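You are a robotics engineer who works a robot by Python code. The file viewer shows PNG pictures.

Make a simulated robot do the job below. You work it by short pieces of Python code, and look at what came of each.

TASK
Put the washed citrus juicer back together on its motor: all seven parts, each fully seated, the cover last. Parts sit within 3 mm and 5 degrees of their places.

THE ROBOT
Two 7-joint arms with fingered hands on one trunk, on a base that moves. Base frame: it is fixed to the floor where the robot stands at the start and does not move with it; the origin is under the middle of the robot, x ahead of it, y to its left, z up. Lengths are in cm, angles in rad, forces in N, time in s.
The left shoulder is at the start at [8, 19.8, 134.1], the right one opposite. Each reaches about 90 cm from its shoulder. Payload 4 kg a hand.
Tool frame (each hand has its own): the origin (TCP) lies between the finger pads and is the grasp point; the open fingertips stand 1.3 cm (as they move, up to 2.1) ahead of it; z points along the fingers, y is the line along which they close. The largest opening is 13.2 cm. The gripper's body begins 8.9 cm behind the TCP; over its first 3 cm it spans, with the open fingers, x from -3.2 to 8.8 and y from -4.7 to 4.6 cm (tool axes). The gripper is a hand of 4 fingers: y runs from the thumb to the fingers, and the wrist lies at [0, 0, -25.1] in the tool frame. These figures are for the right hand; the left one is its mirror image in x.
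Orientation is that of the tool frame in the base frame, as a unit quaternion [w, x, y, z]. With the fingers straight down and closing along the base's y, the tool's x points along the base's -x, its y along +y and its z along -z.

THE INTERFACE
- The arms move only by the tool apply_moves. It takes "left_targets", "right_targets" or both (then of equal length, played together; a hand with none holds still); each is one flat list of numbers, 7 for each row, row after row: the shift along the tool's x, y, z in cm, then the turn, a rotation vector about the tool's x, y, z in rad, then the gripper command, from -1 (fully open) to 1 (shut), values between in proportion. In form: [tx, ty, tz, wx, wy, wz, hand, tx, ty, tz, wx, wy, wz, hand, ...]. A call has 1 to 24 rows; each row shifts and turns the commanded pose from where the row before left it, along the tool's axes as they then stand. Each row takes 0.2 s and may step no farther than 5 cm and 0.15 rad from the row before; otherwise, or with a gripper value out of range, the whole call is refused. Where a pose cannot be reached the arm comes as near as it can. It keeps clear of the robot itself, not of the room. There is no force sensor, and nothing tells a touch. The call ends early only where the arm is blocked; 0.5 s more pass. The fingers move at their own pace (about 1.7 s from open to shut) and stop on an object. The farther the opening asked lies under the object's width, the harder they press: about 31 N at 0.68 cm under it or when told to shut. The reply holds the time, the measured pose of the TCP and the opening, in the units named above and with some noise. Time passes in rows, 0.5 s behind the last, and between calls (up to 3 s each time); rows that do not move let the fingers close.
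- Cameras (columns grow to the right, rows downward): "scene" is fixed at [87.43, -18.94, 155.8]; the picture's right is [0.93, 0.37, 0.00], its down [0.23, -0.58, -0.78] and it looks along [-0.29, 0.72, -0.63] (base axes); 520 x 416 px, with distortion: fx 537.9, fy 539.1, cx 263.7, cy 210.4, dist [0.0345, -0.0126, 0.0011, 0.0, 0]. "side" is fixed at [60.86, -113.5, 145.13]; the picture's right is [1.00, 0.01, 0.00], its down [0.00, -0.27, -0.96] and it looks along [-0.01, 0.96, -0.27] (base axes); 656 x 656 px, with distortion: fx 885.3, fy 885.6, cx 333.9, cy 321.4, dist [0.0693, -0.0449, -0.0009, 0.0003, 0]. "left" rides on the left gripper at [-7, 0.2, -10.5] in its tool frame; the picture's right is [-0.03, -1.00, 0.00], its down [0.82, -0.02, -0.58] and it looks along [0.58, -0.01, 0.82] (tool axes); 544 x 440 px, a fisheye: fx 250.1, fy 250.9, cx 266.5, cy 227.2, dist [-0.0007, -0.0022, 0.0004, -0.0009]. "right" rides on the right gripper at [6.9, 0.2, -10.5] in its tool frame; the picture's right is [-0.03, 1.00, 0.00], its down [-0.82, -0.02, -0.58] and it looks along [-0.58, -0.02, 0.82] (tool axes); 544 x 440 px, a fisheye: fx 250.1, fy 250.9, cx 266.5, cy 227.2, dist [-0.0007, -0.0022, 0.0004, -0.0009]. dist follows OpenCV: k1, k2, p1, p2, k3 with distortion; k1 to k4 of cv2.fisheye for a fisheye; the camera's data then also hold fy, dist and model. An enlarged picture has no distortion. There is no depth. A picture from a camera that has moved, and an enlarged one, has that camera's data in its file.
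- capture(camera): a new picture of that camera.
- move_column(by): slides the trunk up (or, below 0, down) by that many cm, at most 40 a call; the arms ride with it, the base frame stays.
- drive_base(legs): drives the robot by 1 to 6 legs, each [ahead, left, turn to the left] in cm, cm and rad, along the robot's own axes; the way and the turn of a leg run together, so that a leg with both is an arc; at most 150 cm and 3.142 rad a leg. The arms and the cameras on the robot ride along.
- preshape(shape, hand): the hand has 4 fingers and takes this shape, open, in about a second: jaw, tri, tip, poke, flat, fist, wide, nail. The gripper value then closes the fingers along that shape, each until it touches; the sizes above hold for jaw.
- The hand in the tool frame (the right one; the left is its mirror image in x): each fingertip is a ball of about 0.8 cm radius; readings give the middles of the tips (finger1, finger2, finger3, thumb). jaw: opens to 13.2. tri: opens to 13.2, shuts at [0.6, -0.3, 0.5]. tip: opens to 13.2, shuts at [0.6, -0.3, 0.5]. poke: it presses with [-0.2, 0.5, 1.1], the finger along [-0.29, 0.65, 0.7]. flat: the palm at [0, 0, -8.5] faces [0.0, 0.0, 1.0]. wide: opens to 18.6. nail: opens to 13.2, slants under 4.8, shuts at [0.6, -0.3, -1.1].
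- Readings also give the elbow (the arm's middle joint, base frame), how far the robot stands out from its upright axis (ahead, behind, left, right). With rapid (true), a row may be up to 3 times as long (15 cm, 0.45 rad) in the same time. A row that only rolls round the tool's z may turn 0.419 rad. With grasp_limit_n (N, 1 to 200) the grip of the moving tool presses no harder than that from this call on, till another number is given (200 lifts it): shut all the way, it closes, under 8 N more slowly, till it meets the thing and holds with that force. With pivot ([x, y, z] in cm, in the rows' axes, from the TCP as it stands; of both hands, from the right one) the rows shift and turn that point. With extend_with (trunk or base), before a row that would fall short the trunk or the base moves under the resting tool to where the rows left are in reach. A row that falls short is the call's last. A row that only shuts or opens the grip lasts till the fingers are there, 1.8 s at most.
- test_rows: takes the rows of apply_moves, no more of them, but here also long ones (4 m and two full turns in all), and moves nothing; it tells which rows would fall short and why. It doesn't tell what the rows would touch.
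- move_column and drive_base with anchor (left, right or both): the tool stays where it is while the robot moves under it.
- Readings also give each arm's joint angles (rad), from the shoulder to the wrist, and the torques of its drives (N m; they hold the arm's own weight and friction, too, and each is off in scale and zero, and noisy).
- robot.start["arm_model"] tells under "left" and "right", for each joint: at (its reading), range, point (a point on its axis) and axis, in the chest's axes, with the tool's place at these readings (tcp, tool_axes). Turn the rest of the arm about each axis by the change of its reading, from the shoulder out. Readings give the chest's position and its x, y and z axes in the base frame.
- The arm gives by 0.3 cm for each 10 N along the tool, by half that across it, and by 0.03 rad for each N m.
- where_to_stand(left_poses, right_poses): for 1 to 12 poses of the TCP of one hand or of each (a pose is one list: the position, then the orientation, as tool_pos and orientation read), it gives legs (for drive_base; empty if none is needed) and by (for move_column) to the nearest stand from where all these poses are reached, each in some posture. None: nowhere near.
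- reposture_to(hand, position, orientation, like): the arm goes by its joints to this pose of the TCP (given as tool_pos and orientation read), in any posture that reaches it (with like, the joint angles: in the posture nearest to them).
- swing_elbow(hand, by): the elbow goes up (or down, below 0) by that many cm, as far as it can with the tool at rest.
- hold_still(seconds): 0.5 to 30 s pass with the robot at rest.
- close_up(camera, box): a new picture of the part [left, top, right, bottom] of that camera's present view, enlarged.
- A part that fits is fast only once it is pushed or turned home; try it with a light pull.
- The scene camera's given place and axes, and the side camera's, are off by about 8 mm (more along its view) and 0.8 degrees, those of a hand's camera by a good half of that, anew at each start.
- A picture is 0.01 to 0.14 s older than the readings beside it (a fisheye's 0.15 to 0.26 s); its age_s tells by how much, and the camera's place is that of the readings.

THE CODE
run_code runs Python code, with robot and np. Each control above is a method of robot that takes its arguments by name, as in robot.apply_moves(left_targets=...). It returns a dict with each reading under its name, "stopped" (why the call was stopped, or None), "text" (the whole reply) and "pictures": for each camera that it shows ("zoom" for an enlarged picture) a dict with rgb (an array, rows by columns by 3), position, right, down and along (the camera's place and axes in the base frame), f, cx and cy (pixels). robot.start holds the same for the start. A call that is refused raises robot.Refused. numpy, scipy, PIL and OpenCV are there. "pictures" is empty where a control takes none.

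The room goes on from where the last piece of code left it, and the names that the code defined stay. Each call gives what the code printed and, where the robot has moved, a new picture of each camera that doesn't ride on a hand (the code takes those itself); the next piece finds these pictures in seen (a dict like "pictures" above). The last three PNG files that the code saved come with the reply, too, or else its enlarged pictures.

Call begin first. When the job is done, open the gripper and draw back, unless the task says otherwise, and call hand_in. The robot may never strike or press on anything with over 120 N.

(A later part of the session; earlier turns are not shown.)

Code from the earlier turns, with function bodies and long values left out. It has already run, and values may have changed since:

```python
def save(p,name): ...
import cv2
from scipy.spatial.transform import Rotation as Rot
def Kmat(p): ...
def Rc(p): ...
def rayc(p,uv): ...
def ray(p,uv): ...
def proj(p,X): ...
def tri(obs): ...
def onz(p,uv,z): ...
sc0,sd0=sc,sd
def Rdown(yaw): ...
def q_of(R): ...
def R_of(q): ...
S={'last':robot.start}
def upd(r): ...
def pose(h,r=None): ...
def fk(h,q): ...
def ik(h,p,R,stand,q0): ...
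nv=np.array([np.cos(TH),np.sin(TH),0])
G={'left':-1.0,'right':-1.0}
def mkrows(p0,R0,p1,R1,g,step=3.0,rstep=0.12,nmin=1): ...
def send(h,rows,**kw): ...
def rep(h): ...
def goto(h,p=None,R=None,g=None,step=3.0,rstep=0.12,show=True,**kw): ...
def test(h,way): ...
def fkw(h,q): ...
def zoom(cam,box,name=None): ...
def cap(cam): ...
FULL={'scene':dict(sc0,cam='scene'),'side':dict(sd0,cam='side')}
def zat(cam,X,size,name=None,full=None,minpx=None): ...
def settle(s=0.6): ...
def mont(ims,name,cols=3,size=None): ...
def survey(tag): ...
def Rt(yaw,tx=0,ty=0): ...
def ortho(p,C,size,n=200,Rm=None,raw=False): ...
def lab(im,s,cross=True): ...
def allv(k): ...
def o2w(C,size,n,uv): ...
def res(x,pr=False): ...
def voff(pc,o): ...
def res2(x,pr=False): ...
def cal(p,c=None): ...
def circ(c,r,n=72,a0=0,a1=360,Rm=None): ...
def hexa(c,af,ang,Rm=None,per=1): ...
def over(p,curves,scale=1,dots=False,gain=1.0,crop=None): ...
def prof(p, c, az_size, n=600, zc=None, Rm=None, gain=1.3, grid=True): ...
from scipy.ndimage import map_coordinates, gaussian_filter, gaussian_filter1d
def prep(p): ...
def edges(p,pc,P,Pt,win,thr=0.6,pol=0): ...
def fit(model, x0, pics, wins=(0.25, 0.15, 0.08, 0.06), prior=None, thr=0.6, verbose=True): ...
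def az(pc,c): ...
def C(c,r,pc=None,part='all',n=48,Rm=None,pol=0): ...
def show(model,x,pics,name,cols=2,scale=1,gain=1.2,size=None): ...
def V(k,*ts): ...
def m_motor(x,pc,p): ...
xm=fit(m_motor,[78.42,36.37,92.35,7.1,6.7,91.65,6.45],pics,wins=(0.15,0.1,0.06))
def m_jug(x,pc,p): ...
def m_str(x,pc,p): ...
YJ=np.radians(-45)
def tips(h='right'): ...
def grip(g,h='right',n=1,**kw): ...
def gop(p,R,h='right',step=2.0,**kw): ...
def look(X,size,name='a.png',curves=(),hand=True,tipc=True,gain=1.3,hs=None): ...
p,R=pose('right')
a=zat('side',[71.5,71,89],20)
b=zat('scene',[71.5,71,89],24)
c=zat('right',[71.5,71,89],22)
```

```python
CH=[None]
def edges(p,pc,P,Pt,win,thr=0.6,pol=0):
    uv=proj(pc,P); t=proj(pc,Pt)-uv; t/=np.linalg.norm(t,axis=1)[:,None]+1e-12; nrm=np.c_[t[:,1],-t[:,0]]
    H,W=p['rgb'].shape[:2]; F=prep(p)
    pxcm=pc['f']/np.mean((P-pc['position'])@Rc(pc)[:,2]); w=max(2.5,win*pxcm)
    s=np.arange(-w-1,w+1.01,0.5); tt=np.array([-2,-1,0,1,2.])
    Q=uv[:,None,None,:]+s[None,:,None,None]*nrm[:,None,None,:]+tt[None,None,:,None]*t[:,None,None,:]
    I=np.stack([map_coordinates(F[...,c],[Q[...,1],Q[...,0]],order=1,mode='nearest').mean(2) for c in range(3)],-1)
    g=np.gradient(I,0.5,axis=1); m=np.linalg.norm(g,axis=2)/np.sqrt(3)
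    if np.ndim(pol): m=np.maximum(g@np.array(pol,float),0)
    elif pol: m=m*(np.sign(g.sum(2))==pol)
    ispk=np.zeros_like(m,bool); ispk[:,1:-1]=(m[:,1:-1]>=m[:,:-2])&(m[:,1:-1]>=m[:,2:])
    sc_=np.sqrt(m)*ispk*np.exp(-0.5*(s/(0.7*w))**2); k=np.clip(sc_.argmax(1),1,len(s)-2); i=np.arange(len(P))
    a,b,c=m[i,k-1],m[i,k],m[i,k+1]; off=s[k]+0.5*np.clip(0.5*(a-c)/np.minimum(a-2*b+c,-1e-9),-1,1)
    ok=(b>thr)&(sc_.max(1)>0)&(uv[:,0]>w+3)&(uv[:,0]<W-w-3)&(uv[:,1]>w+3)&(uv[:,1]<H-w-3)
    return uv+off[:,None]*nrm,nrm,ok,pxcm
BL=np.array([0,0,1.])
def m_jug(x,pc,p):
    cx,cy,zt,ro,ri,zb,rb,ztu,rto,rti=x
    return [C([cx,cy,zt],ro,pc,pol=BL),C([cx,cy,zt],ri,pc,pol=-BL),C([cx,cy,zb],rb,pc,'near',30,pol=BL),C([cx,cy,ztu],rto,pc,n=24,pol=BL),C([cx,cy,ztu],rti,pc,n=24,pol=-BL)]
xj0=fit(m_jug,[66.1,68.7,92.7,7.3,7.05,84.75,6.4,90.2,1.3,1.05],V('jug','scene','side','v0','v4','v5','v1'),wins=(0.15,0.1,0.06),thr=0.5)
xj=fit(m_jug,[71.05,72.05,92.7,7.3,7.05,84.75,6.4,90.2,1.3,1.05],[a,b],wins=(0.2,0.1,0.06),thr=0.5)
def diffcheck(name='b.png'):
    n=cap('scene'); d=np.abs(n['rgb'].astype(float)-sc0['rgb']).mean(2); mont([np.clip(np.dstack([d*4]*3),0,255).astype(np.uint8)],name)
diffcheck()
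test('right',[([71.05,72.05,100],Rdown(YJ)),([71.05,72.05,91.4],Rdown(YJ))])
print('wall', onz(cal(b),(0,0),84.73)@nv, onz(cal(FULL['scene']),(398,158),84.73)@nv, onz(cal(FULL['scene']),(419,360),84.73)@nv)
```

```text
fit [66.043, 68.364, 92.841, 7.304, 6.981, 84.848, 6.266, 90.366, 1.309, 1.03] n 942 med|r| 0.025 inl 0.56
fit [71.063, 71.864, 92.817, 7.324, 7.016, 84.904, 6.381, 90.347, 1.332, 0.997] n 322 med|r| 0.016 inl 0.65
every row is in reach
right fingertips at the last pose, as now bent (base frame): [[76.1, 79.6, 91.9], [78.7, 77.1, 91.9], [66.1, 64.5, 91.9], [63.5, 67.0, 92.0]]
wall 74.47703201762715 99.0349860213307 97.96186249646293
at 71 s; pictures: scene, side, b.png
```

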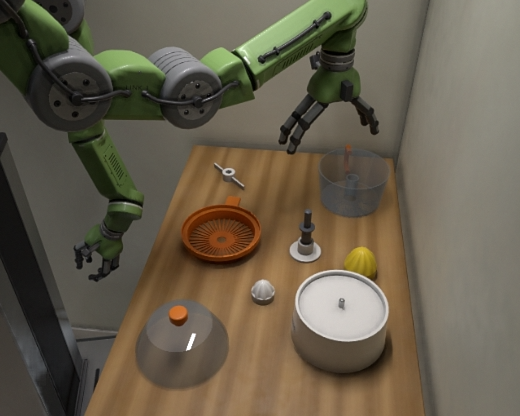

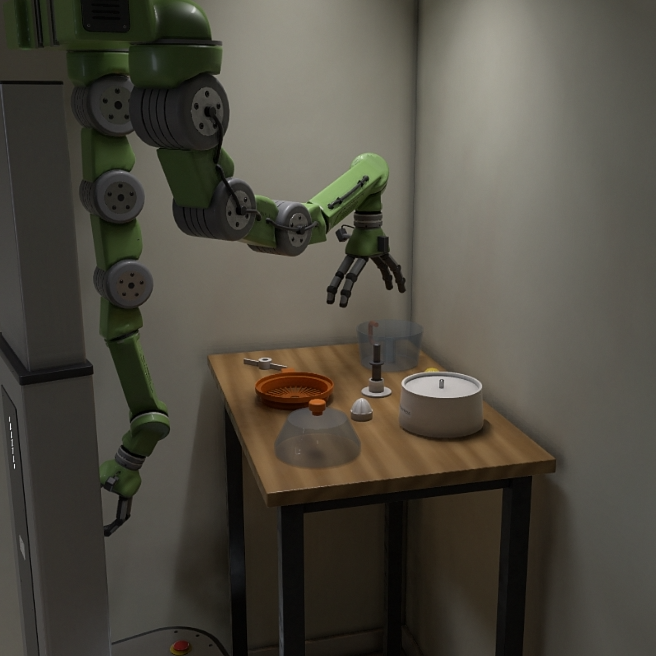

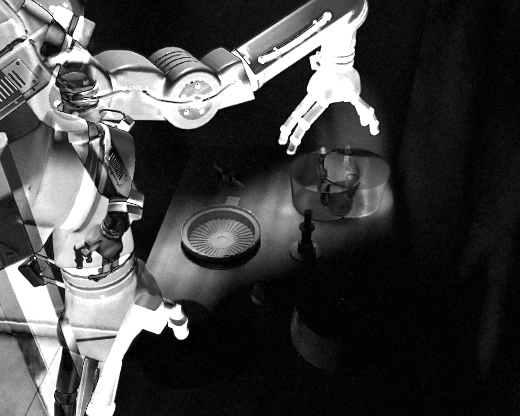

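```python
gop(np.array([71.06,71.9,99]),Rdown(YJ))
gop(np.array([71.06,71.9,94.6]),Rdown(YJ),step=1.0)
ps=look([71.06,71.9,92],22,curves=[circ([71.06,71.9,92.8],7.32)])
```

```text
right pos [71.12 71.96 99.08] yaw/tilts deg [-45.03   0.21   0.09] w 16.23 q [-0.422, 0.77, 0.297, 0.66, 2.405, 2.138, 2.555] tau [-0.59, 13.79, 12.95, 8.21, 0.46, -0.2, 0.4]
right pos [70.96 71.93 94.56] yaw/tilts deg [-44.56   0.19  -0.17] w 16.23 q [-0.422, 0.813, 0.173, 0.625, 2.498, 1.969, 2.641] tau [-0.84, 14.21, 12.4, 7.45, 0.38, -0.36, 0.27]
at 77 s; pictures: scene, side, a.png
```

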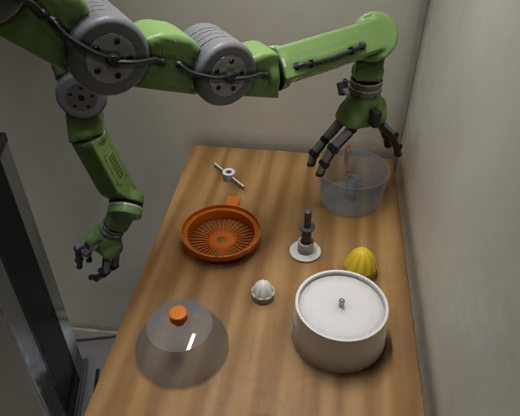

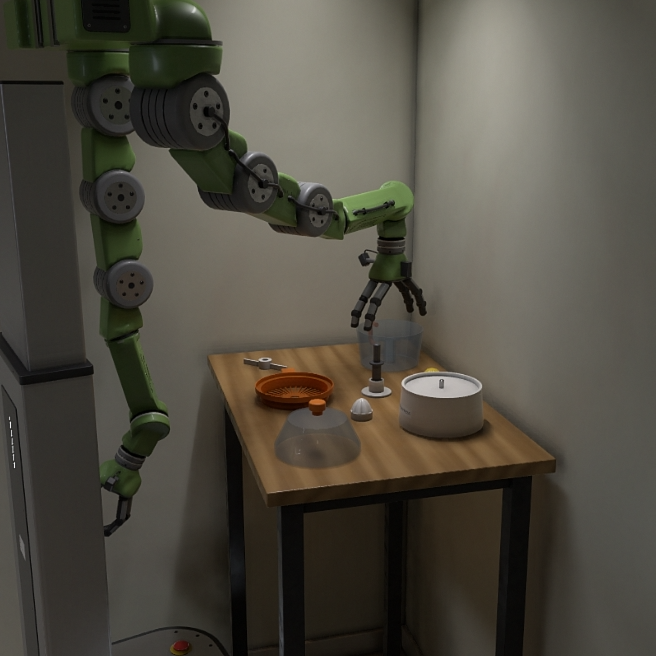

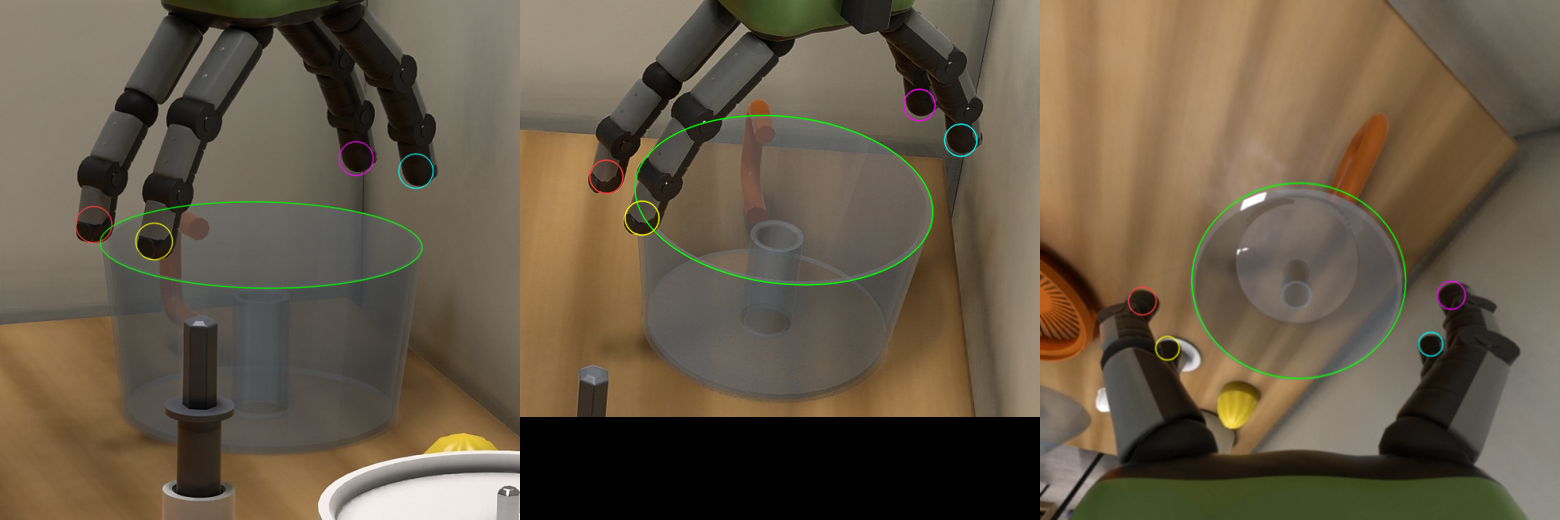

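```python
gop(np.array([71.06,71.9,91.6]),Rdown(YJ),step=1.0)
b=zat('scene',[71.06,71.9,89],24); a=zat('side',[71.06,71.9,89],20)
x=fit(m_jug,xj,[a,b],wins=(0.15,0.1,0.06),thr=0.5)
if np.linalg.norm(x[:2]-xj[:2])<0.3:
    grip(1.0,grasp_limit_n=15); settle(1.0); rep('right'); print(S['last']['right_fingertips'])
ps=look([71.06,71.9,92],22,curves=[circ([71.06,71.9,92.8],7.32)])
```

```text
right pos [71.11 71.92 91.62] yaw/tilts deg [-45.03  -0.11  -0.04] w 16.23 q [-0.422, 0.885, 0.061, 0.559, 2.571, 1.813, 2.726] tau [-1.47, 14.38, 12.3, 6.94, 0.49, -0.2, 0.23]
fit [71.075, 71.84, 92.829, 7.342, 7.021, 84.875, 6.445, 90.349, 1.324, 1.039] n 303 med|r| 0.020 inl 0.63
w 14.57 tips [[1.8, 7.79, 0.3], [-1.78, 7.87, 0.21], [-1.74, -8.06, 0.04], [1.86, -8.04, 0.16]]
right pos [71.05 71.86 91.7 ] yaw/tilts deg [-45.03   0.04  -0.11] w 13.83 q [-0.422, 0.883, 0.063, 0.559, 2.569, 1.819, 2.724] tau [-2.39, 12.07, 10.7, 5.93, 0.8, 0.15, 0.39]
[[1.77, 7.6, 0.25], [-1.89, 7.74, 0.32], [-1.78, -7.98, 0.1], [1.86, -8.0, 0.23]]
at 82 s; pictures: scene, side, a.png
```

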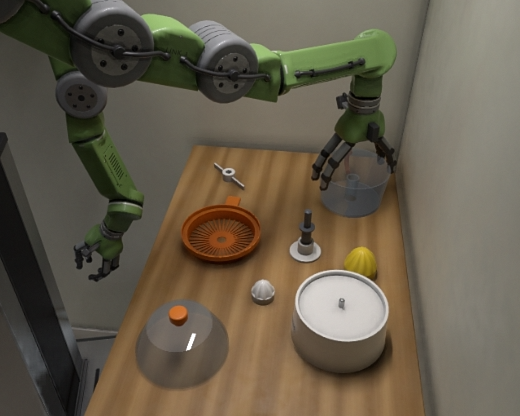

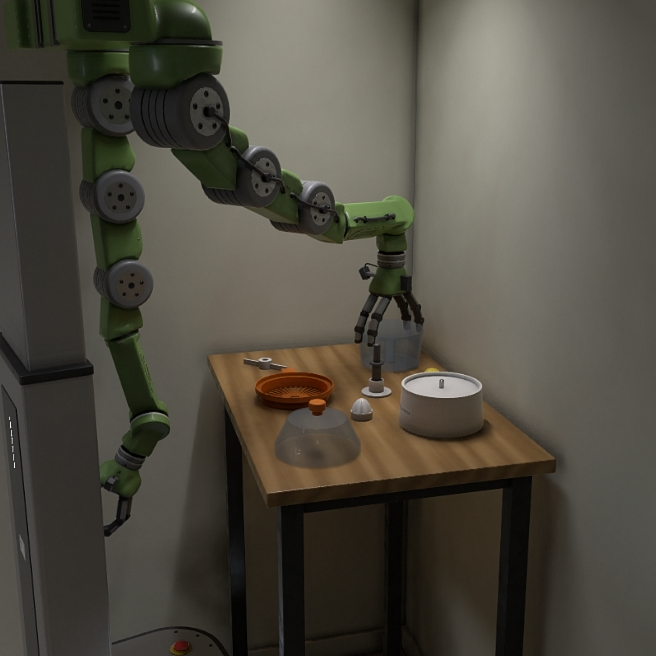

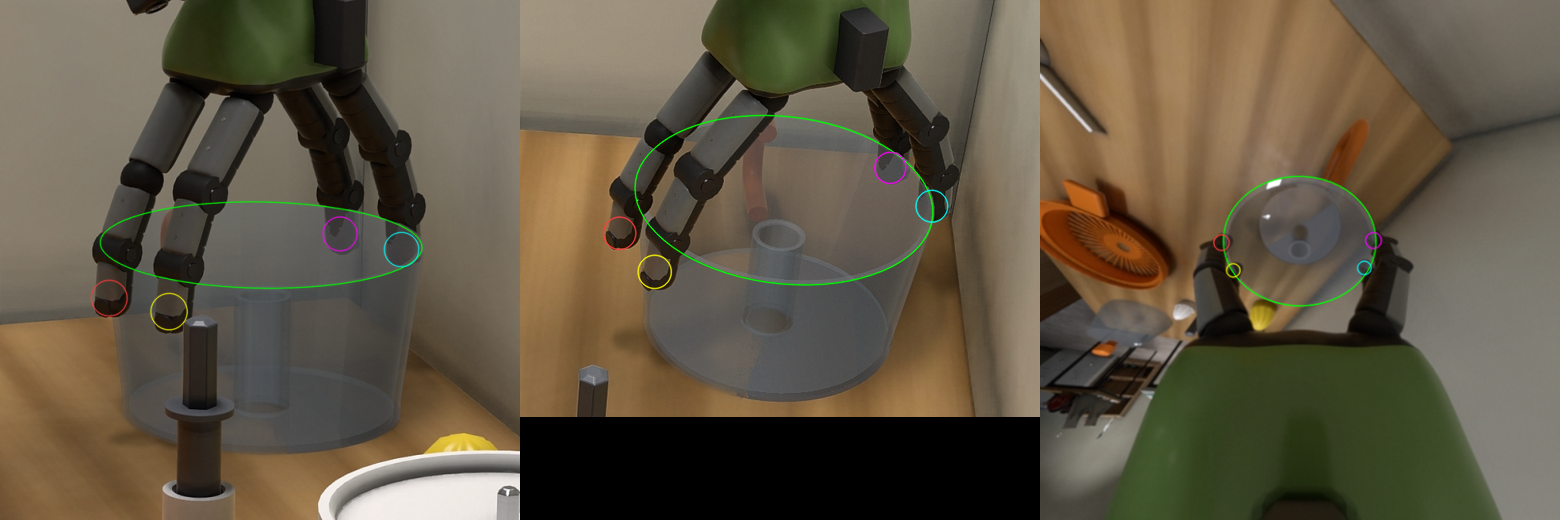

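```python
p,R=pose('right')
goto('right',p+[0,0,2],R,step=0.7)
goto('right',p+[-1,-0.5,13.5],R,step=1.5); settle()
def Rxy(a,b): return Rot.from_rotvec([a,b,0]).as_matrix()
def m_jug2(x,pc,p):
    c=np.array(x[:3]); Rm=Rxy(x[3],x[4]); u=Rm[:,2]   # c = centre of the bottom
    out=[C(c+u*7.95,7.33,pc,Rm=Rm,pol=BL),C(c+u*7.95,7.02,pc,Rm=Rm,pol=-BL),C(c+u*5.47,1.325,pc,n=24,Rm=Rm,pol=BL),C(c+u*5.47,1.03,pc,n=24,Rm=Rm,pol=-BL)]
    if p['cam']!='right': out+=[C(c,6.4,pc,'near',40,Rm=Rm,pol=BL)]
    return out
p,R=pose('right'); c0=p+[0,0,84.87-91.7]
pics=[zat('side',c0+[0,0,4],20),zat('scene',c0+[0,0,4],24)]
x=fit(m_jug2,list(c0)+[0,0],pics,wins=(0.4,0.25,0.15,0.1,0.06),thr=0.5); show(m_jug2,x,pics,'a.png',2,gain=1.4); print(x[:3]-p)
```

```text
right pos [71.02 71.89 93.54] yaw/tilts deg [-45.28  -0.06  -0.15] w 13.82 q [-0.424, 0.836, 0.131, 0.607, 2.522, 1.915, 2.679] tau [-1.53, 14.56, 13.12, 6.86, 0.28, -0.22, 0.39]
right pos [ 70.13  71.51 105.26] yaw/tilts deg [-44.77   0.04  -0.11] w 13.75 q [-0.433, 0.688, 0.534, 0.651, 2.236, 2.391, 2.393] tau [-1.17, 13.49, 13.93, 7.76, 0.46, -0.48, 0.29]
fit [70.133, 71.366, 98.479, 0.001, -0.005] n 305 med|r| 0.023 inl 0.56
[ 0.01 -0.14 -6.78]
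at 85 s; pictures: scene, side, a.png
```

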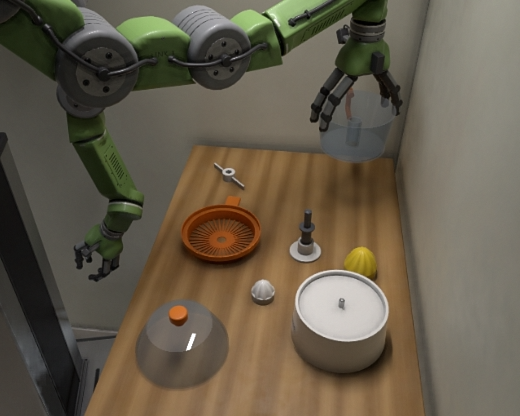

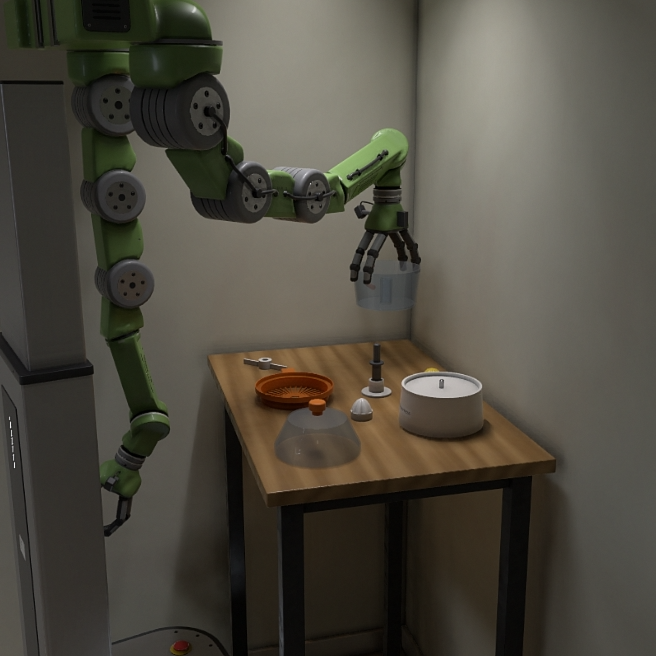

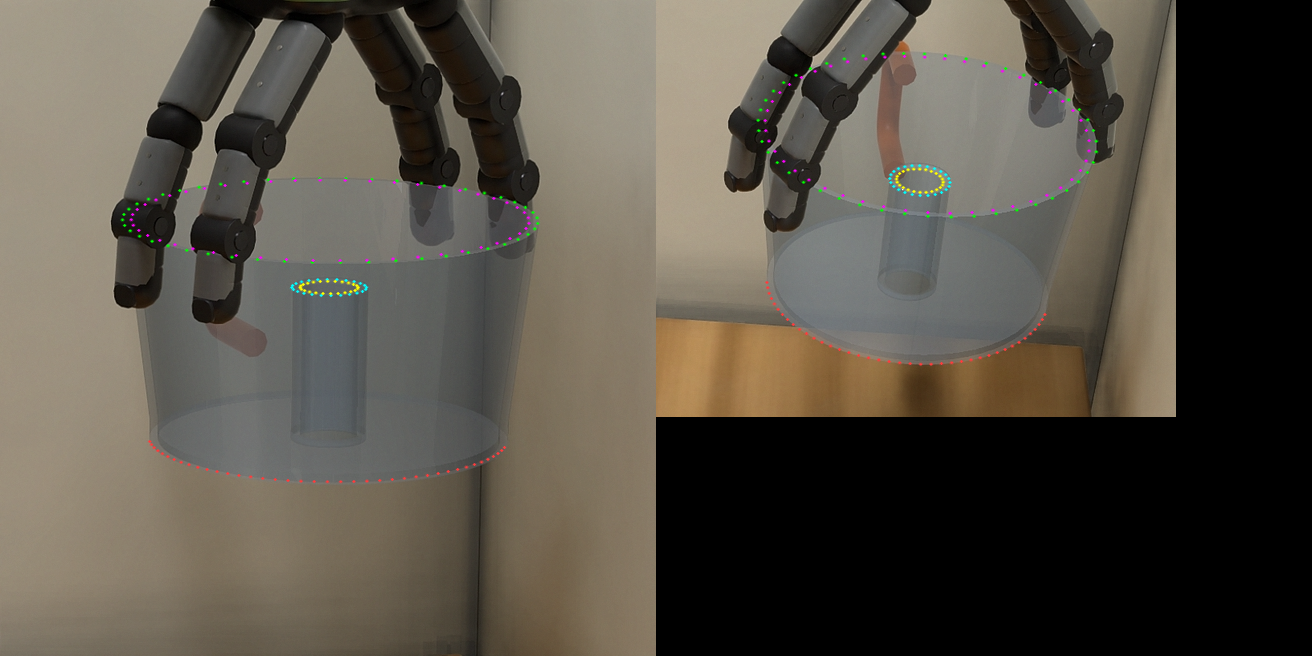

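```python
xmf=fit(m_motor,xm,V('motor','scene','side'),wins=(0.1,0.06))
MC=xmf[:2].copy()
off=x[:3]-p
goto('right',[MC[0]-off[0],MC[1]-off[1],105],Rdown(YJ),step=2.5)
gop(np.array([MC[0]-off[0],MC[1]-off[1],94.0-off[2]]),Rdown(YJ),step=1.0)
def meas_jug(name='a.png'):
    p,R=pose('right'); c0=p+off
    pics=[zat('side',c0+[0,0,3],19),zat('scene',c0+[0,0,3],23)]
    x=fit(m_jug2,list(c0)+[0,0],pics,wins=(0.25,0.15,0.1,0.06),thr=0.5); show(m_jug2,x,pics,name,2,gain=1.3); print('off',x[:3]-p,'err',x[:2]-MC); return x,pics
x,pics=meas_jug()
xm2=fit(lambda x,pc,p:[C(x[:3],7.114,pc,'near')],xmf[:3],pics,wins=(0.15,0.06))
```

```text
fit [78.418, 36.369, 92.331, 7.116, 6.703, 91.64, 6.475] n 288 med|r| 0.004 inl 0.98
right pos [ 78.46  36.28 104.9 ] yaw/tilts deg [-45.03   0.02   0.26] w 14.04 q [0.241, -0.155, 1.377, 0.761, 2.068, 2.615, 1.555] tau [-1.48, 8.54, 13.04, 8.09, 0.37, -0.28, 0.36]
right pos [ 78.28  36.55 100.57] yaw/tilts deg [-45.03  -0.23  -0.34] w 14.04 q [0.229, -0.161, 1.248, 0.829, 2.175, 2.468, 1.681] tau [-0.72, 8.0, 13.24, 7.47, 0.42, -0.33, 0.31]
fit [78.407, 36.542, 93.862, 0.008, -0.002] n 266 med|r| 0.021 inl 0.58
off [ 0.13 -0.01 -6.71] err [-0.01  0.17]
fit [78.399, 36.371, 92.337] n 96 med|r| 0.003 inl 1.00
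at 92 s; pictures: scene, side, a.png
```

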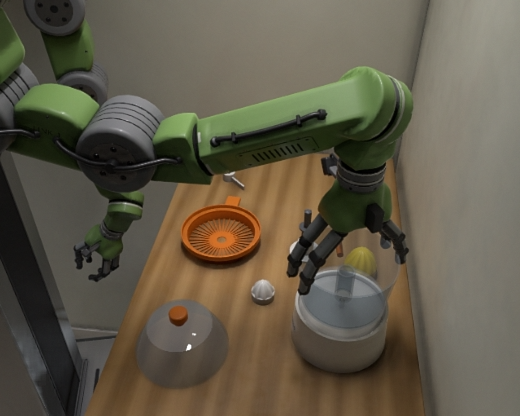

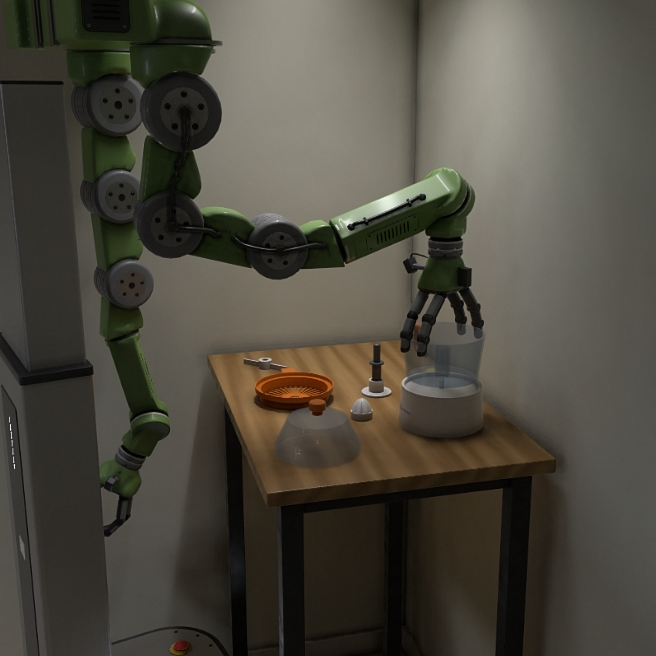

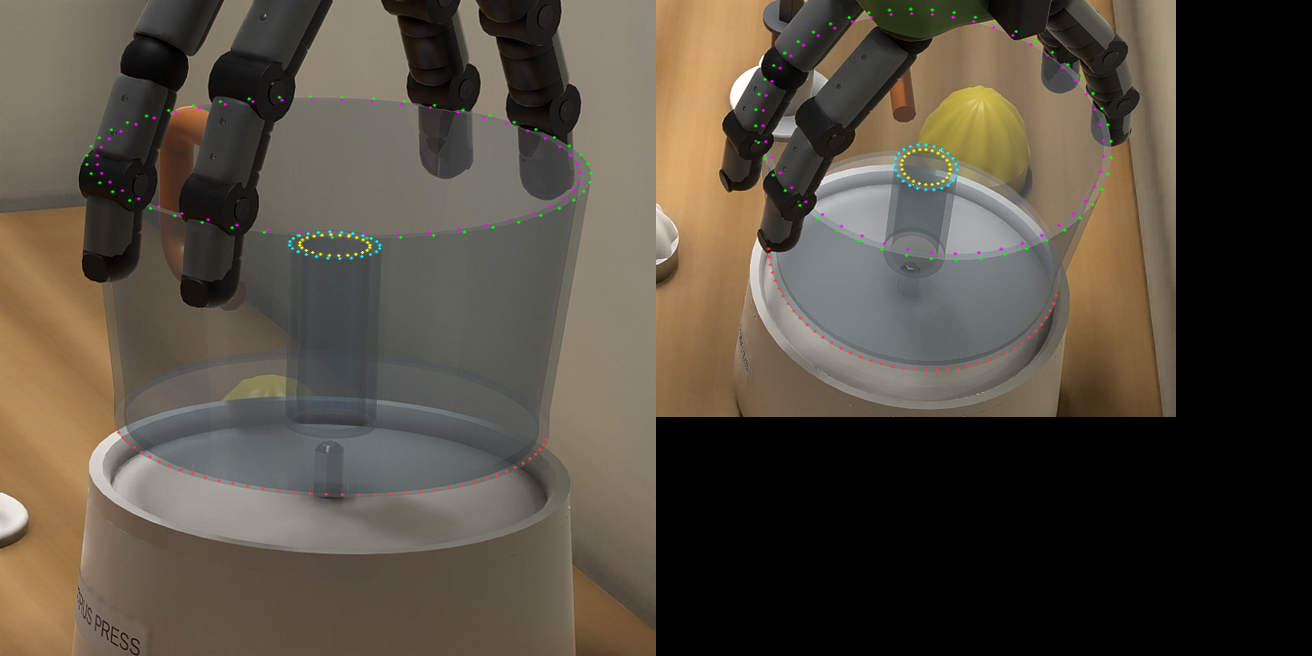

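```python
def nudge(d=(0,0,0),w=(0,0,0),about=None,h='right',step=0.5,rstep=0.06,show=True,wait=0.5,**kw):
    p,R=pose(h); Rw=Rot.from_rotvec(np.array(w,float)).as_matrix(); p1=p+np.array(d,float)
    if about is not None: p1=p1+(Rw-np.eye(3))@(p-np.array(about))
    r=send(h,mkrows(p,R,p1,Rw@R,G[h],step,rstep),**kw)
    if wait: settle(wait)
    if show: rep(h)
    return r
nudge([0,-0.15,-1.3],[-0.006,0,0],about=x[:3])
x,pics=meas_jug()
```

```text
right pos [78.35 36.56 99.24] yaw/tilts deg [-45.03  -0.23  -0.34] w 14.07 q [0.23, -0.159, 1.204, 0.852, 2.203, 2.429, 1.707] tau [-1.46, 8.8, 13.17, 7.2, 0.35, -0.32, 0.3]
fit [78.411, 36.378, 92.567, 0.003, -0.005] n 280 med|r| 0.025 inl 0.58
off [ 0.06 -0.18 -6.67] err [-0.01  0.01]
at 94 s; pictures: scene, side, a.png
```

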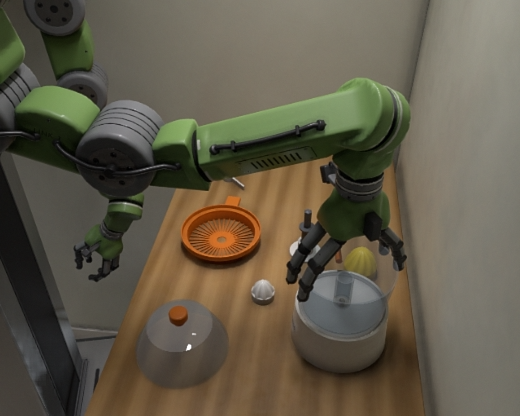

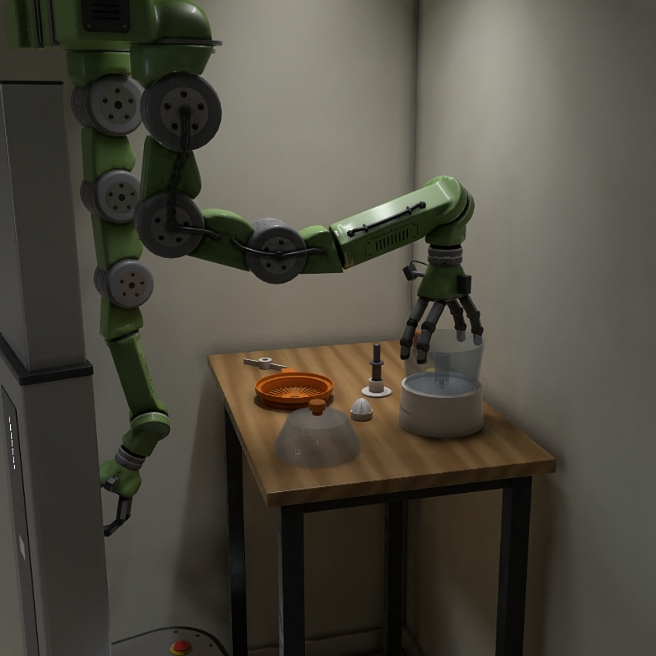

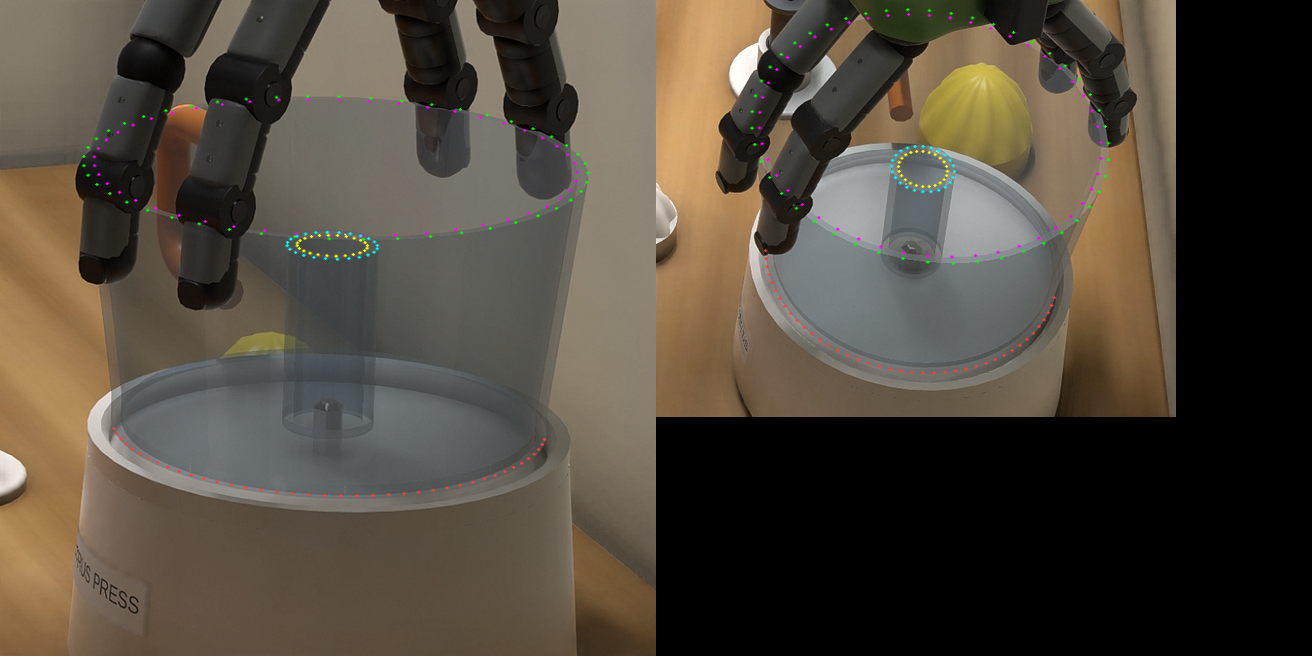

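```python
for dz in (0.6,0.25,0.2):
    nudge([0,0,-dz],step=0.2); x,pics=meas_jug()
```

```text
right pos [78.36 36.53 98.84] yaw/tilts deg [-45.03  -0.19  -0.45] w 14.07 q [0.229, -0.15, 1.178, 0.855, 2.215, 2.412, 1.721] tau [-1.81, 8.75, 13.15, 7.7, 0.71, -0.18, 0.33]
fit [78.403, 36.419, 91.919, 0.003, -0.0] n 281 med|r| 0.022 inl 0.56
off [ 0.04 -0.11 -6.92] err [-0.01  0.05]
right pos [78.26 36.53 98.51] yaw/tilts deg [-45.03  -0.19  -0.45] w 14.07 q [0.229, -0.148, 1.171, 0.859, 2.22, 2.405, 1.726] tau [-1.04, 7.72, 13.1, 8.05, 0.84, -0.22, 0.43]
fit [78.405, 36.415, 91.726, 0.003, -0.0] n 260 med|r| 0.021 inl 0.60
off [ 0.14 -0.11 -6.78] err [-0.01  0.05]
right pos [78.27 36.53 98.49] yaw/tilts deg [-45.03  -0.19  -0.45] w 14.07 q [0.229, -0.147, 1.168, 0.859, 2.22, 2.403, 1.728] tau [-1.84, 7.11, 10.99, 6.15, 0.8, -0.26, 0.37]
fit [78.393, 36.412, 91.721, 0.002, 0.001] n 281 med|r| 0.023 inl 0.57
off [ 0.12 -0.12 -6.77] err [-0.02  0.04]
at 97 s; pictures: scene, side, a.png
```

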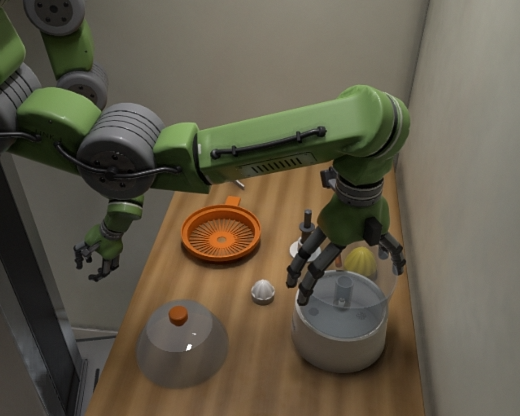

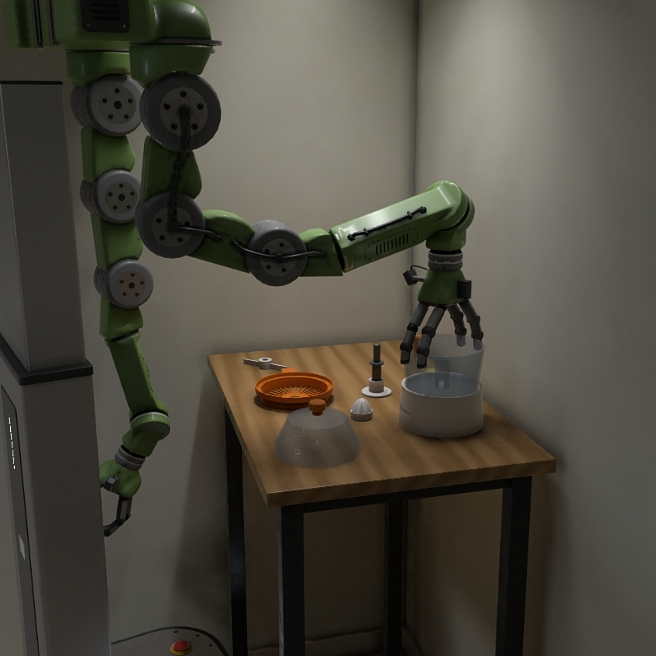

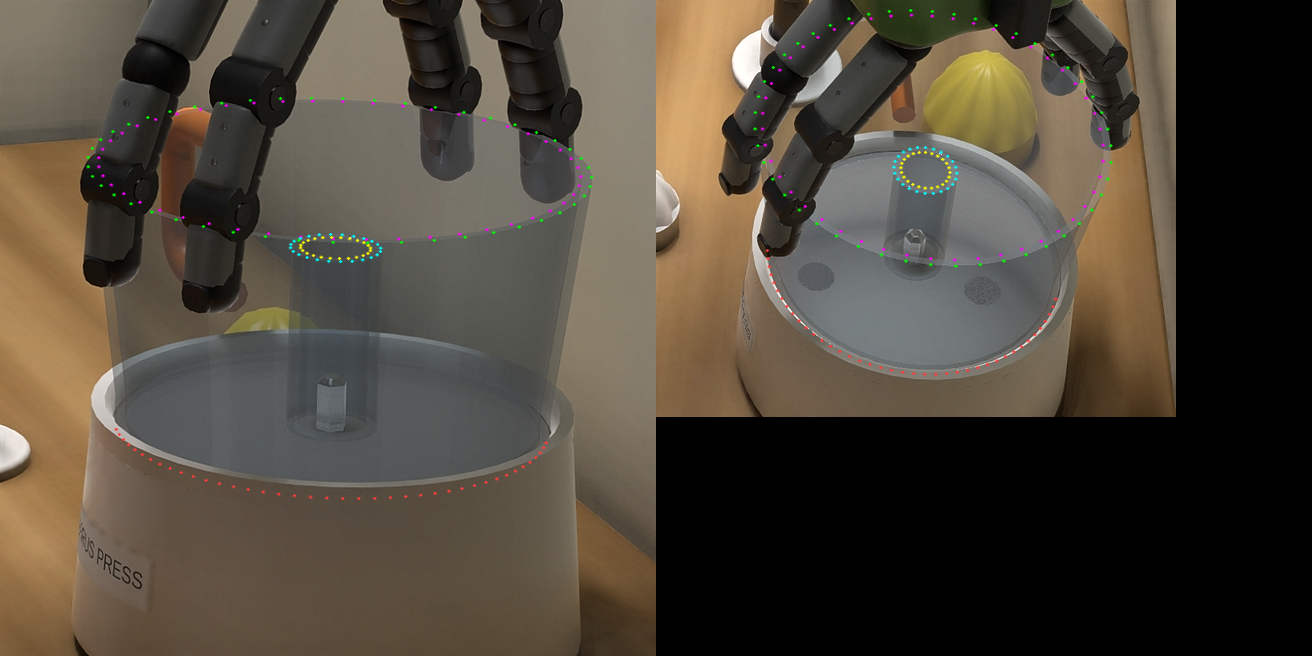

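```python
nudge([0,0,0.1],show=False,wait=0)
grip(-0.75,n=1); settle(0.8)
p,R=pose('right')
goto('right',p+[0,0,7],R,step=1.0)
goto('right',[70,48,108],Rdown(0),step=2.5); 
r=upd(robot.preshape(shape='jaw',hand='right')); G['right']=-1; settle()
c0=np.array([MC[0],MC[1],91.72])
pics=[zat('side',c0+[0,0,3],19),zat('scene',c0+[0,0,3],23)]
x=fit(m_jug2,list(c0)+[0,0],pics,wins=(0.15,0.1,0.06),thr=0.5); show(m_jug2,x,pics,'a.png',2,gain=1.3)
xm2=fit(lambda x,pc,p:[C(x[:3],7.114,pc,'near')],xmf[:3],pics,wins=(0.15,0.06))
```

```text
w 16.33 tips [[1.82, 9.02, -0.48], [-1.76, 9.06, -0.54], [-1.81, -8.95, -0.47], [1.85, -9.03, -0.52]]
right pos [ 78.37  36.42 105.56] yaw/tilts deg [-45.18  -0.23  -0.34] w 16.26 q [0.232, -0.154, 1.401, 0.738, 2.051, 2.623, 1.553] tau [-1.16, 7.64, 13.03, 7.31, 0.33, -0.25, 0.24]
right pos [ 69.97  48.08 107.68] yaw/tilts deg [ 0.23  0.11 -0.34] w 16.26 q [-0.099, -0.295, 1.613, 0.686, 1.995, 2.693, 1.033] tau [-0.79, 6.96, 12.26, 7.2, 0.39, -0.22, 0.42]
fit [78.441, 36.372, 91.708, -0.002, -0.002] n 299 med|r| 0.018 inl 0.70
fit [78.406, 36.374, 92.326] n 96 med|r| 0.003 inl 1.00
at 105 s; pictures: scene, side, a.png
```

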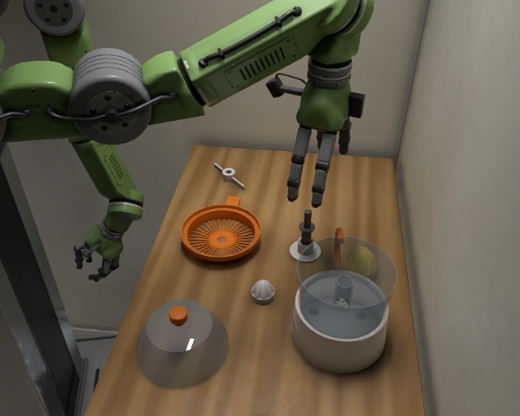

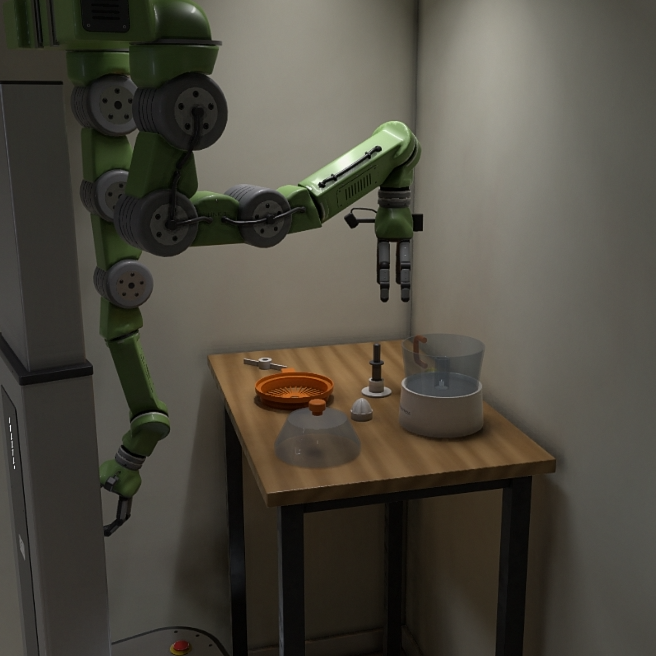

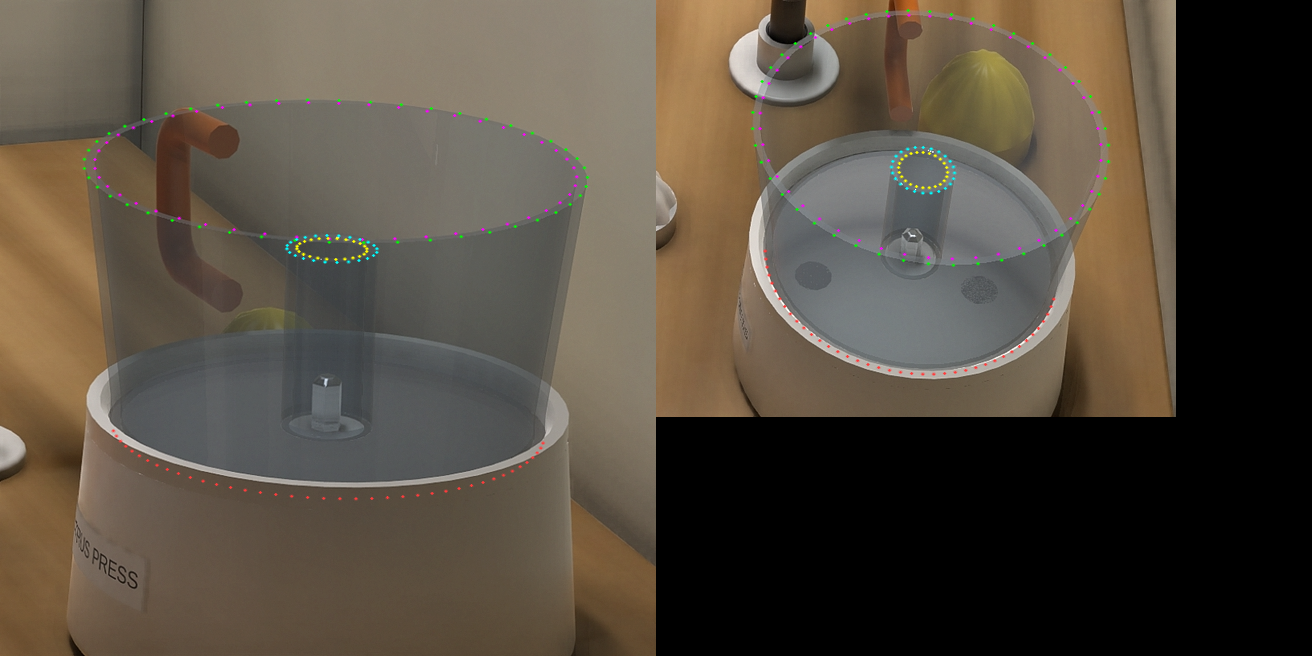

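```python
def HX(c,af,ang,Rm=None,per=5,pol=0,sides=range(6)):
    a=np.radians(ang+60*np.arange(7)); Vv=np.c_[np.cos(a),np.sin(a),0*a]*af/np.sqrt(3)
    P=np.vstack([Vv[i]+(Vv[i+1]-Vv[i])*u for i in sides for u in np.linspace(0.22,0.78,per)]); T=np.vstack([(Vv[i+1]-Vv[i])*0.01 for i in sides for u in range(per)])
    if Rm is not None: P=P@Rm.T; T=T@Rm.T
    return np.array(c)+P,np.array(c)+P+T,pol
def oover(p,Cc,size,curves,n=300,gain=1.3,Rm=None):
    im=np.clip(ortho(p,Cc,size,n,Rm)*gain,0,255).astype(np.uint8); pc=cal(p); Rm=np.eye(3) if Rm is None else Rm
    cols=[(0,255,0),(255,0,255),(0,255,255),(255,255,0),(255,60,60),(80,130,255)]
    for i,P in enumerate(curves):
        d=P-pc['position']; nn=Rm[:,2]; Q=pc['position']+d*(((np.array(Cc)-pc['position'])@nn)/(d@nn))[:,None]; L=(Q-Cc)@Rm
        for u in np.c_[(n-1)/2+L[:,0]*n/size,(n-1)/2-L[:,1]*n/size]: cv2.circle(im,tuple(np.round(u*16).astype(int)),14,cols[i%6],-1,cv2.LINE_AA,4)
    return im
def m_pin(x,pc,p): return [HX(x[:3],x[3],x[4])]
ims=[]
for t in ['scene','v3','v6','v7','v8','v9']:
    p=V('pin',t)[0]; f=lambda y,pc,p:[HX([y[0],y[1],93.0],y[2],y[3])]
    y=fit(f,[78.42,36.37,0.8,20],[p],wins=(0.08,0.05,0.04,0.03)); ims.append(lab(oover(p,[78.42,36.37,93.0],2,[f(y,0,0)[0][0]],200),t,False))
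for t in ['scene','v0','v1','v2','v4','v5']:
    p=V('spin',t)[0]; f=lambda y,pc,p:[HX([y[0],y[1],94.82],y[2],y[3])]
    y=fit(f,[67.52,52.52,1.2,50],[p],wins=(0.1,0.06,0.04,0.03)); ims.append(lab(oover(p,[67.52,52.52,94.82],2.5,[f(y,0,0)[0][0]],200),t,False))
for t in ['scene','side','v0','v4','v5','v6']:
    p=V('paddle',t)[0]; f=lambda y,pc,p:[HX([y[0],y[1],86.73],y[2],y[3]),C([y[0],y[1],86.73],y[4])]
    y=fit(f,[44.23,68.39,1.3,0,1.4],[p],wins=(0.12,0.06,0.04,0.03)); ims.append(lab(oover(p,[44.23,68.39,86.73],3.5,[c[0] for c in f(y,0,0)],200),t,False))
mont(ims,'a.png',6)
```

```text
fit [78.415, 36.389, 0.793, 16.173] n 30 med|r| 0.002 inl 1.00
fit [78.484, 36.33, 0.79, 15.734] n 30 med|r| 0.003 inl 1.00
fit [78.438, 36.342, 0.796, 16.003] n 30 med|r| 0.002 inl 1.00
fit [78.365, 36.388, 0.802, 15.998] n 30 med|r| 0.002 inl 1.00
fit [78.428, 36.388, 0.798, 15.676] n 30 med|r| 0.004 inl 1.00
fit [78.512, 36.328, 0.794, 15.559] n 30 med|r| 0.003 inl 0.97
fit [67.506, 52.491, 1.243, 50.536] n 30 med|r| 0.004 inl 0.83
fit [67.526, 52.516, 1.199, 50.758] n 30 med|r| 0.008 inl 0.83
fit [67.541, 52.537, 1.219, 51.278] n 30 med|r| 0.005 inl 0.97
fit [67.513, 52.59, 1.219, 50.674] n 30 med|r| 0.003 inl 0.90
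fit [67.617, 52.529, 1.237, 50.364] n 30 med|r| 0.004 inl 1.00
fit [67.495, 52.53, 1.227, 51.133] n 30 med|r| 0.004 inl 0.90
fit [44.205, 68.431, 1.318, 0.191, 1.403] n 78 med|r| 0.002 inl 1.00
fit [44.207, 68.334, 1.321, 0.521, 1.398] n 78 med|r| 0.002 inl 1.00
fit [44.227, 68.368, 1.287, 0.517, 1.411] n 78 med|r| 0.004 inl 0.99
fit [44.225, 68.397, 1.313, 0.604, 1.403] n 78 med|r| 0.002 inl 1.00
fit [44.206, 68.398, 1.316, 0.426, 1.402] n 78 med|r| 0.001 inl 1.00
fit [44.202, 68.414, 1.313, 0.434, 1.406] n 78 med|r| 0.001 inl 1.00
at 105 s; pictures: a.png
```

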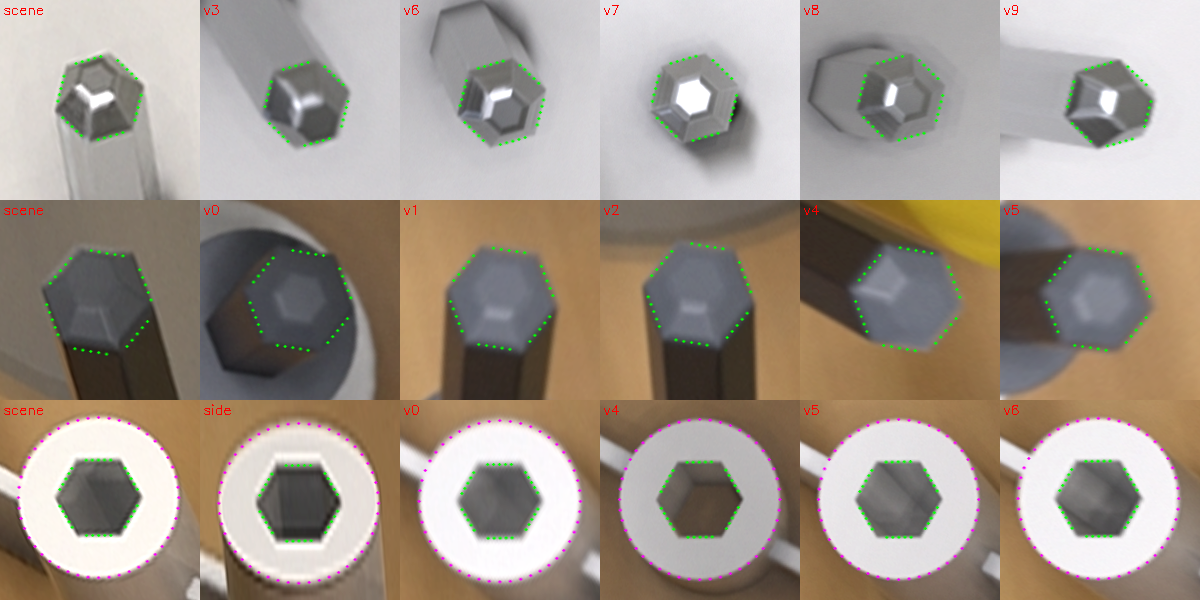

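```python
goto('right',[67.5,50,104],Rdown(np.radians(90)))
ims=[]
for sh in ['tri','tip','jaw']:
    upd(robot.preshape(shape=sh,hand='right')); G['right']=-1; print(sh,S['last']['right_fingertips'])
    for g in (0.3,0.6,0.8):
        grip(g,grasp_limit_n=10); settle(0.6); print('   ',S['last']['right_gripper_width'],S['last']['right_fingertips'])
    p,R=pose('right')
    ims+=[over(q,[circ(t,0.8,Rm=Rc(q)) for t in tips()],gain=1.5) for q in (zat('side',p+[0,0,4],16),zat('right',p,10))]
mont(ims[0::2]+ims[1::2],'a.png',3,400)
```

```text
right pos [ 67.47  49.98 104.16] yaw/tilts deg [90.16  0.24 -0.08] w 13.18 q [-0.169, -0.37, 1.55, 0.773, 2.117, 2.555, -0.346] tau [-0.62, 6.0, 12.96, 6.47, 0.3, -0.28, 0.32]
tri [[1.8, 7.4, 0.5], [-1.86, 7.4, 0.56], [-1.86, -7.39, 0.53], [1.93, -7.4, 0.47]]
w 4.53 tips [[1.84, 3.16, 0.66], [-1.73, 2.98, 0.46], [-1.81, -3.1, 0.51], [1.79, -3.09, 0.49]]
    4.55 [[1.84, 3.16, 0.66], [-1.78, 3.03, 0.5], [-1.81, -3.1, 0.51], [1.79, -3.09, 0.49]]
w 2.42 tips [[1.77, 1.94, 0.49], [-1.81, 1.96, 0.5], [-1.72, -2.08, 0.47], [1.9, -1.95, 0.52]]
    2.5 [[1.81, 2.12, 0.56], [-1.81, 2.06, 0.53], [-1.78, -2.11, 0.59], [1.85, -2.05, 0.5]]
w 1.27 tips [[1.82, 1.38, 0.54], [-1.85, 1.4, 0.47], [-1.73, -1.37, 0.57], [1.95, -1.36, 0.56]]
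    1.27 [[1.75, 1.49, 0.5], [-1.8, 1.54, 0.44], [-1.73, -1.37, 0.57], [1.84, -1.43, 0.61]]
tip [[1.79, 7.17, 0.69], [-1.78, 7.23, 0.66], [-1.79, -7.04, 0.66], [1.87, -7.2, 0.59]]
w 4.42 tips [[1.77, 2.92, 0.44], [-1.77, 2.97, 0.49], [-1.82, -3.03, 0.46], [1.83, -2.99, 0.5]]
    4.55 [[1.78, 3.09, 0.47], [-1.78, 3.06, 0.52], [-1.81, -3.1, 0.5], [1.79, -3.11, 0.55]]
w 2.49 tips [[1.74, 1.82, 0.46], [-1.79, 1.8, 0.47], [-1.87, -1.83, 0.36], [1.79, -1.89, 0.34]]
    2.73 [[1.77, 2.12, 0.51], [-1.8, 2.1, 0.5], [-1.84, -2.07, 0.47], [1.77, -2.09, 0.52]]
w 1.27 tips [[1.76, 1.36, 0.56], [-1.82, 1.41, 0.48], [-1.81, -1.39, 0.51], [1.88, -1.44, 0.53]]
    1.23 [[1.84, 1.45, 0.45], [-1.82, 1.41, 0.48], [-1.81, -1.39, 0.51], [1.91, -1.43, 0.54]]
jaw [[1.8, 7.09, 0.73], [-1.79, 7.29, 0.58], [-1.85, -7.18, 0.53], [1.92, -7.06, 0.64]]
w 4.5 tips [[1.78, 2.76, 0.52], [-1.82, 2.96, 0.48], [-1.8, -2.96, 0.51], [1.75, -3.22, 0.53]]
    4.58 [[1.75, 2.99, 0.65], [-1.86, 3.05, 0.5], [-1.86, -3.14, 0.53], [1.87, -3.19, 0.47]]
w 2.72 tips [[1.78, 2.12, 0.54], [-1.78, 2.1, 0.49], [-1.82, -2.1, 0.53], [1.73, -1.99, 0.56]]
    2.74 [[1.78, 2.12, 0.54], [-1.78, 2.1, 0.49], [-1.82, -2.1, 0.53], [1.84, -2.2, 0.49]]
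w 1.27 tips [[1.78, 1.37, 0.52], [-1.79, 1.32, 0.55], [-1.84, -1.27, 0.39], [1.85, -1.41, 0.44]]
    1.32 [[1.83, 1.44, 0.48], [-1.82, 1.38, 0.5], [-1.84, -1.38, 0.46], [1.85, -1.41, 0.44]]
at 132 s; pictures: scene, side, a.png
```

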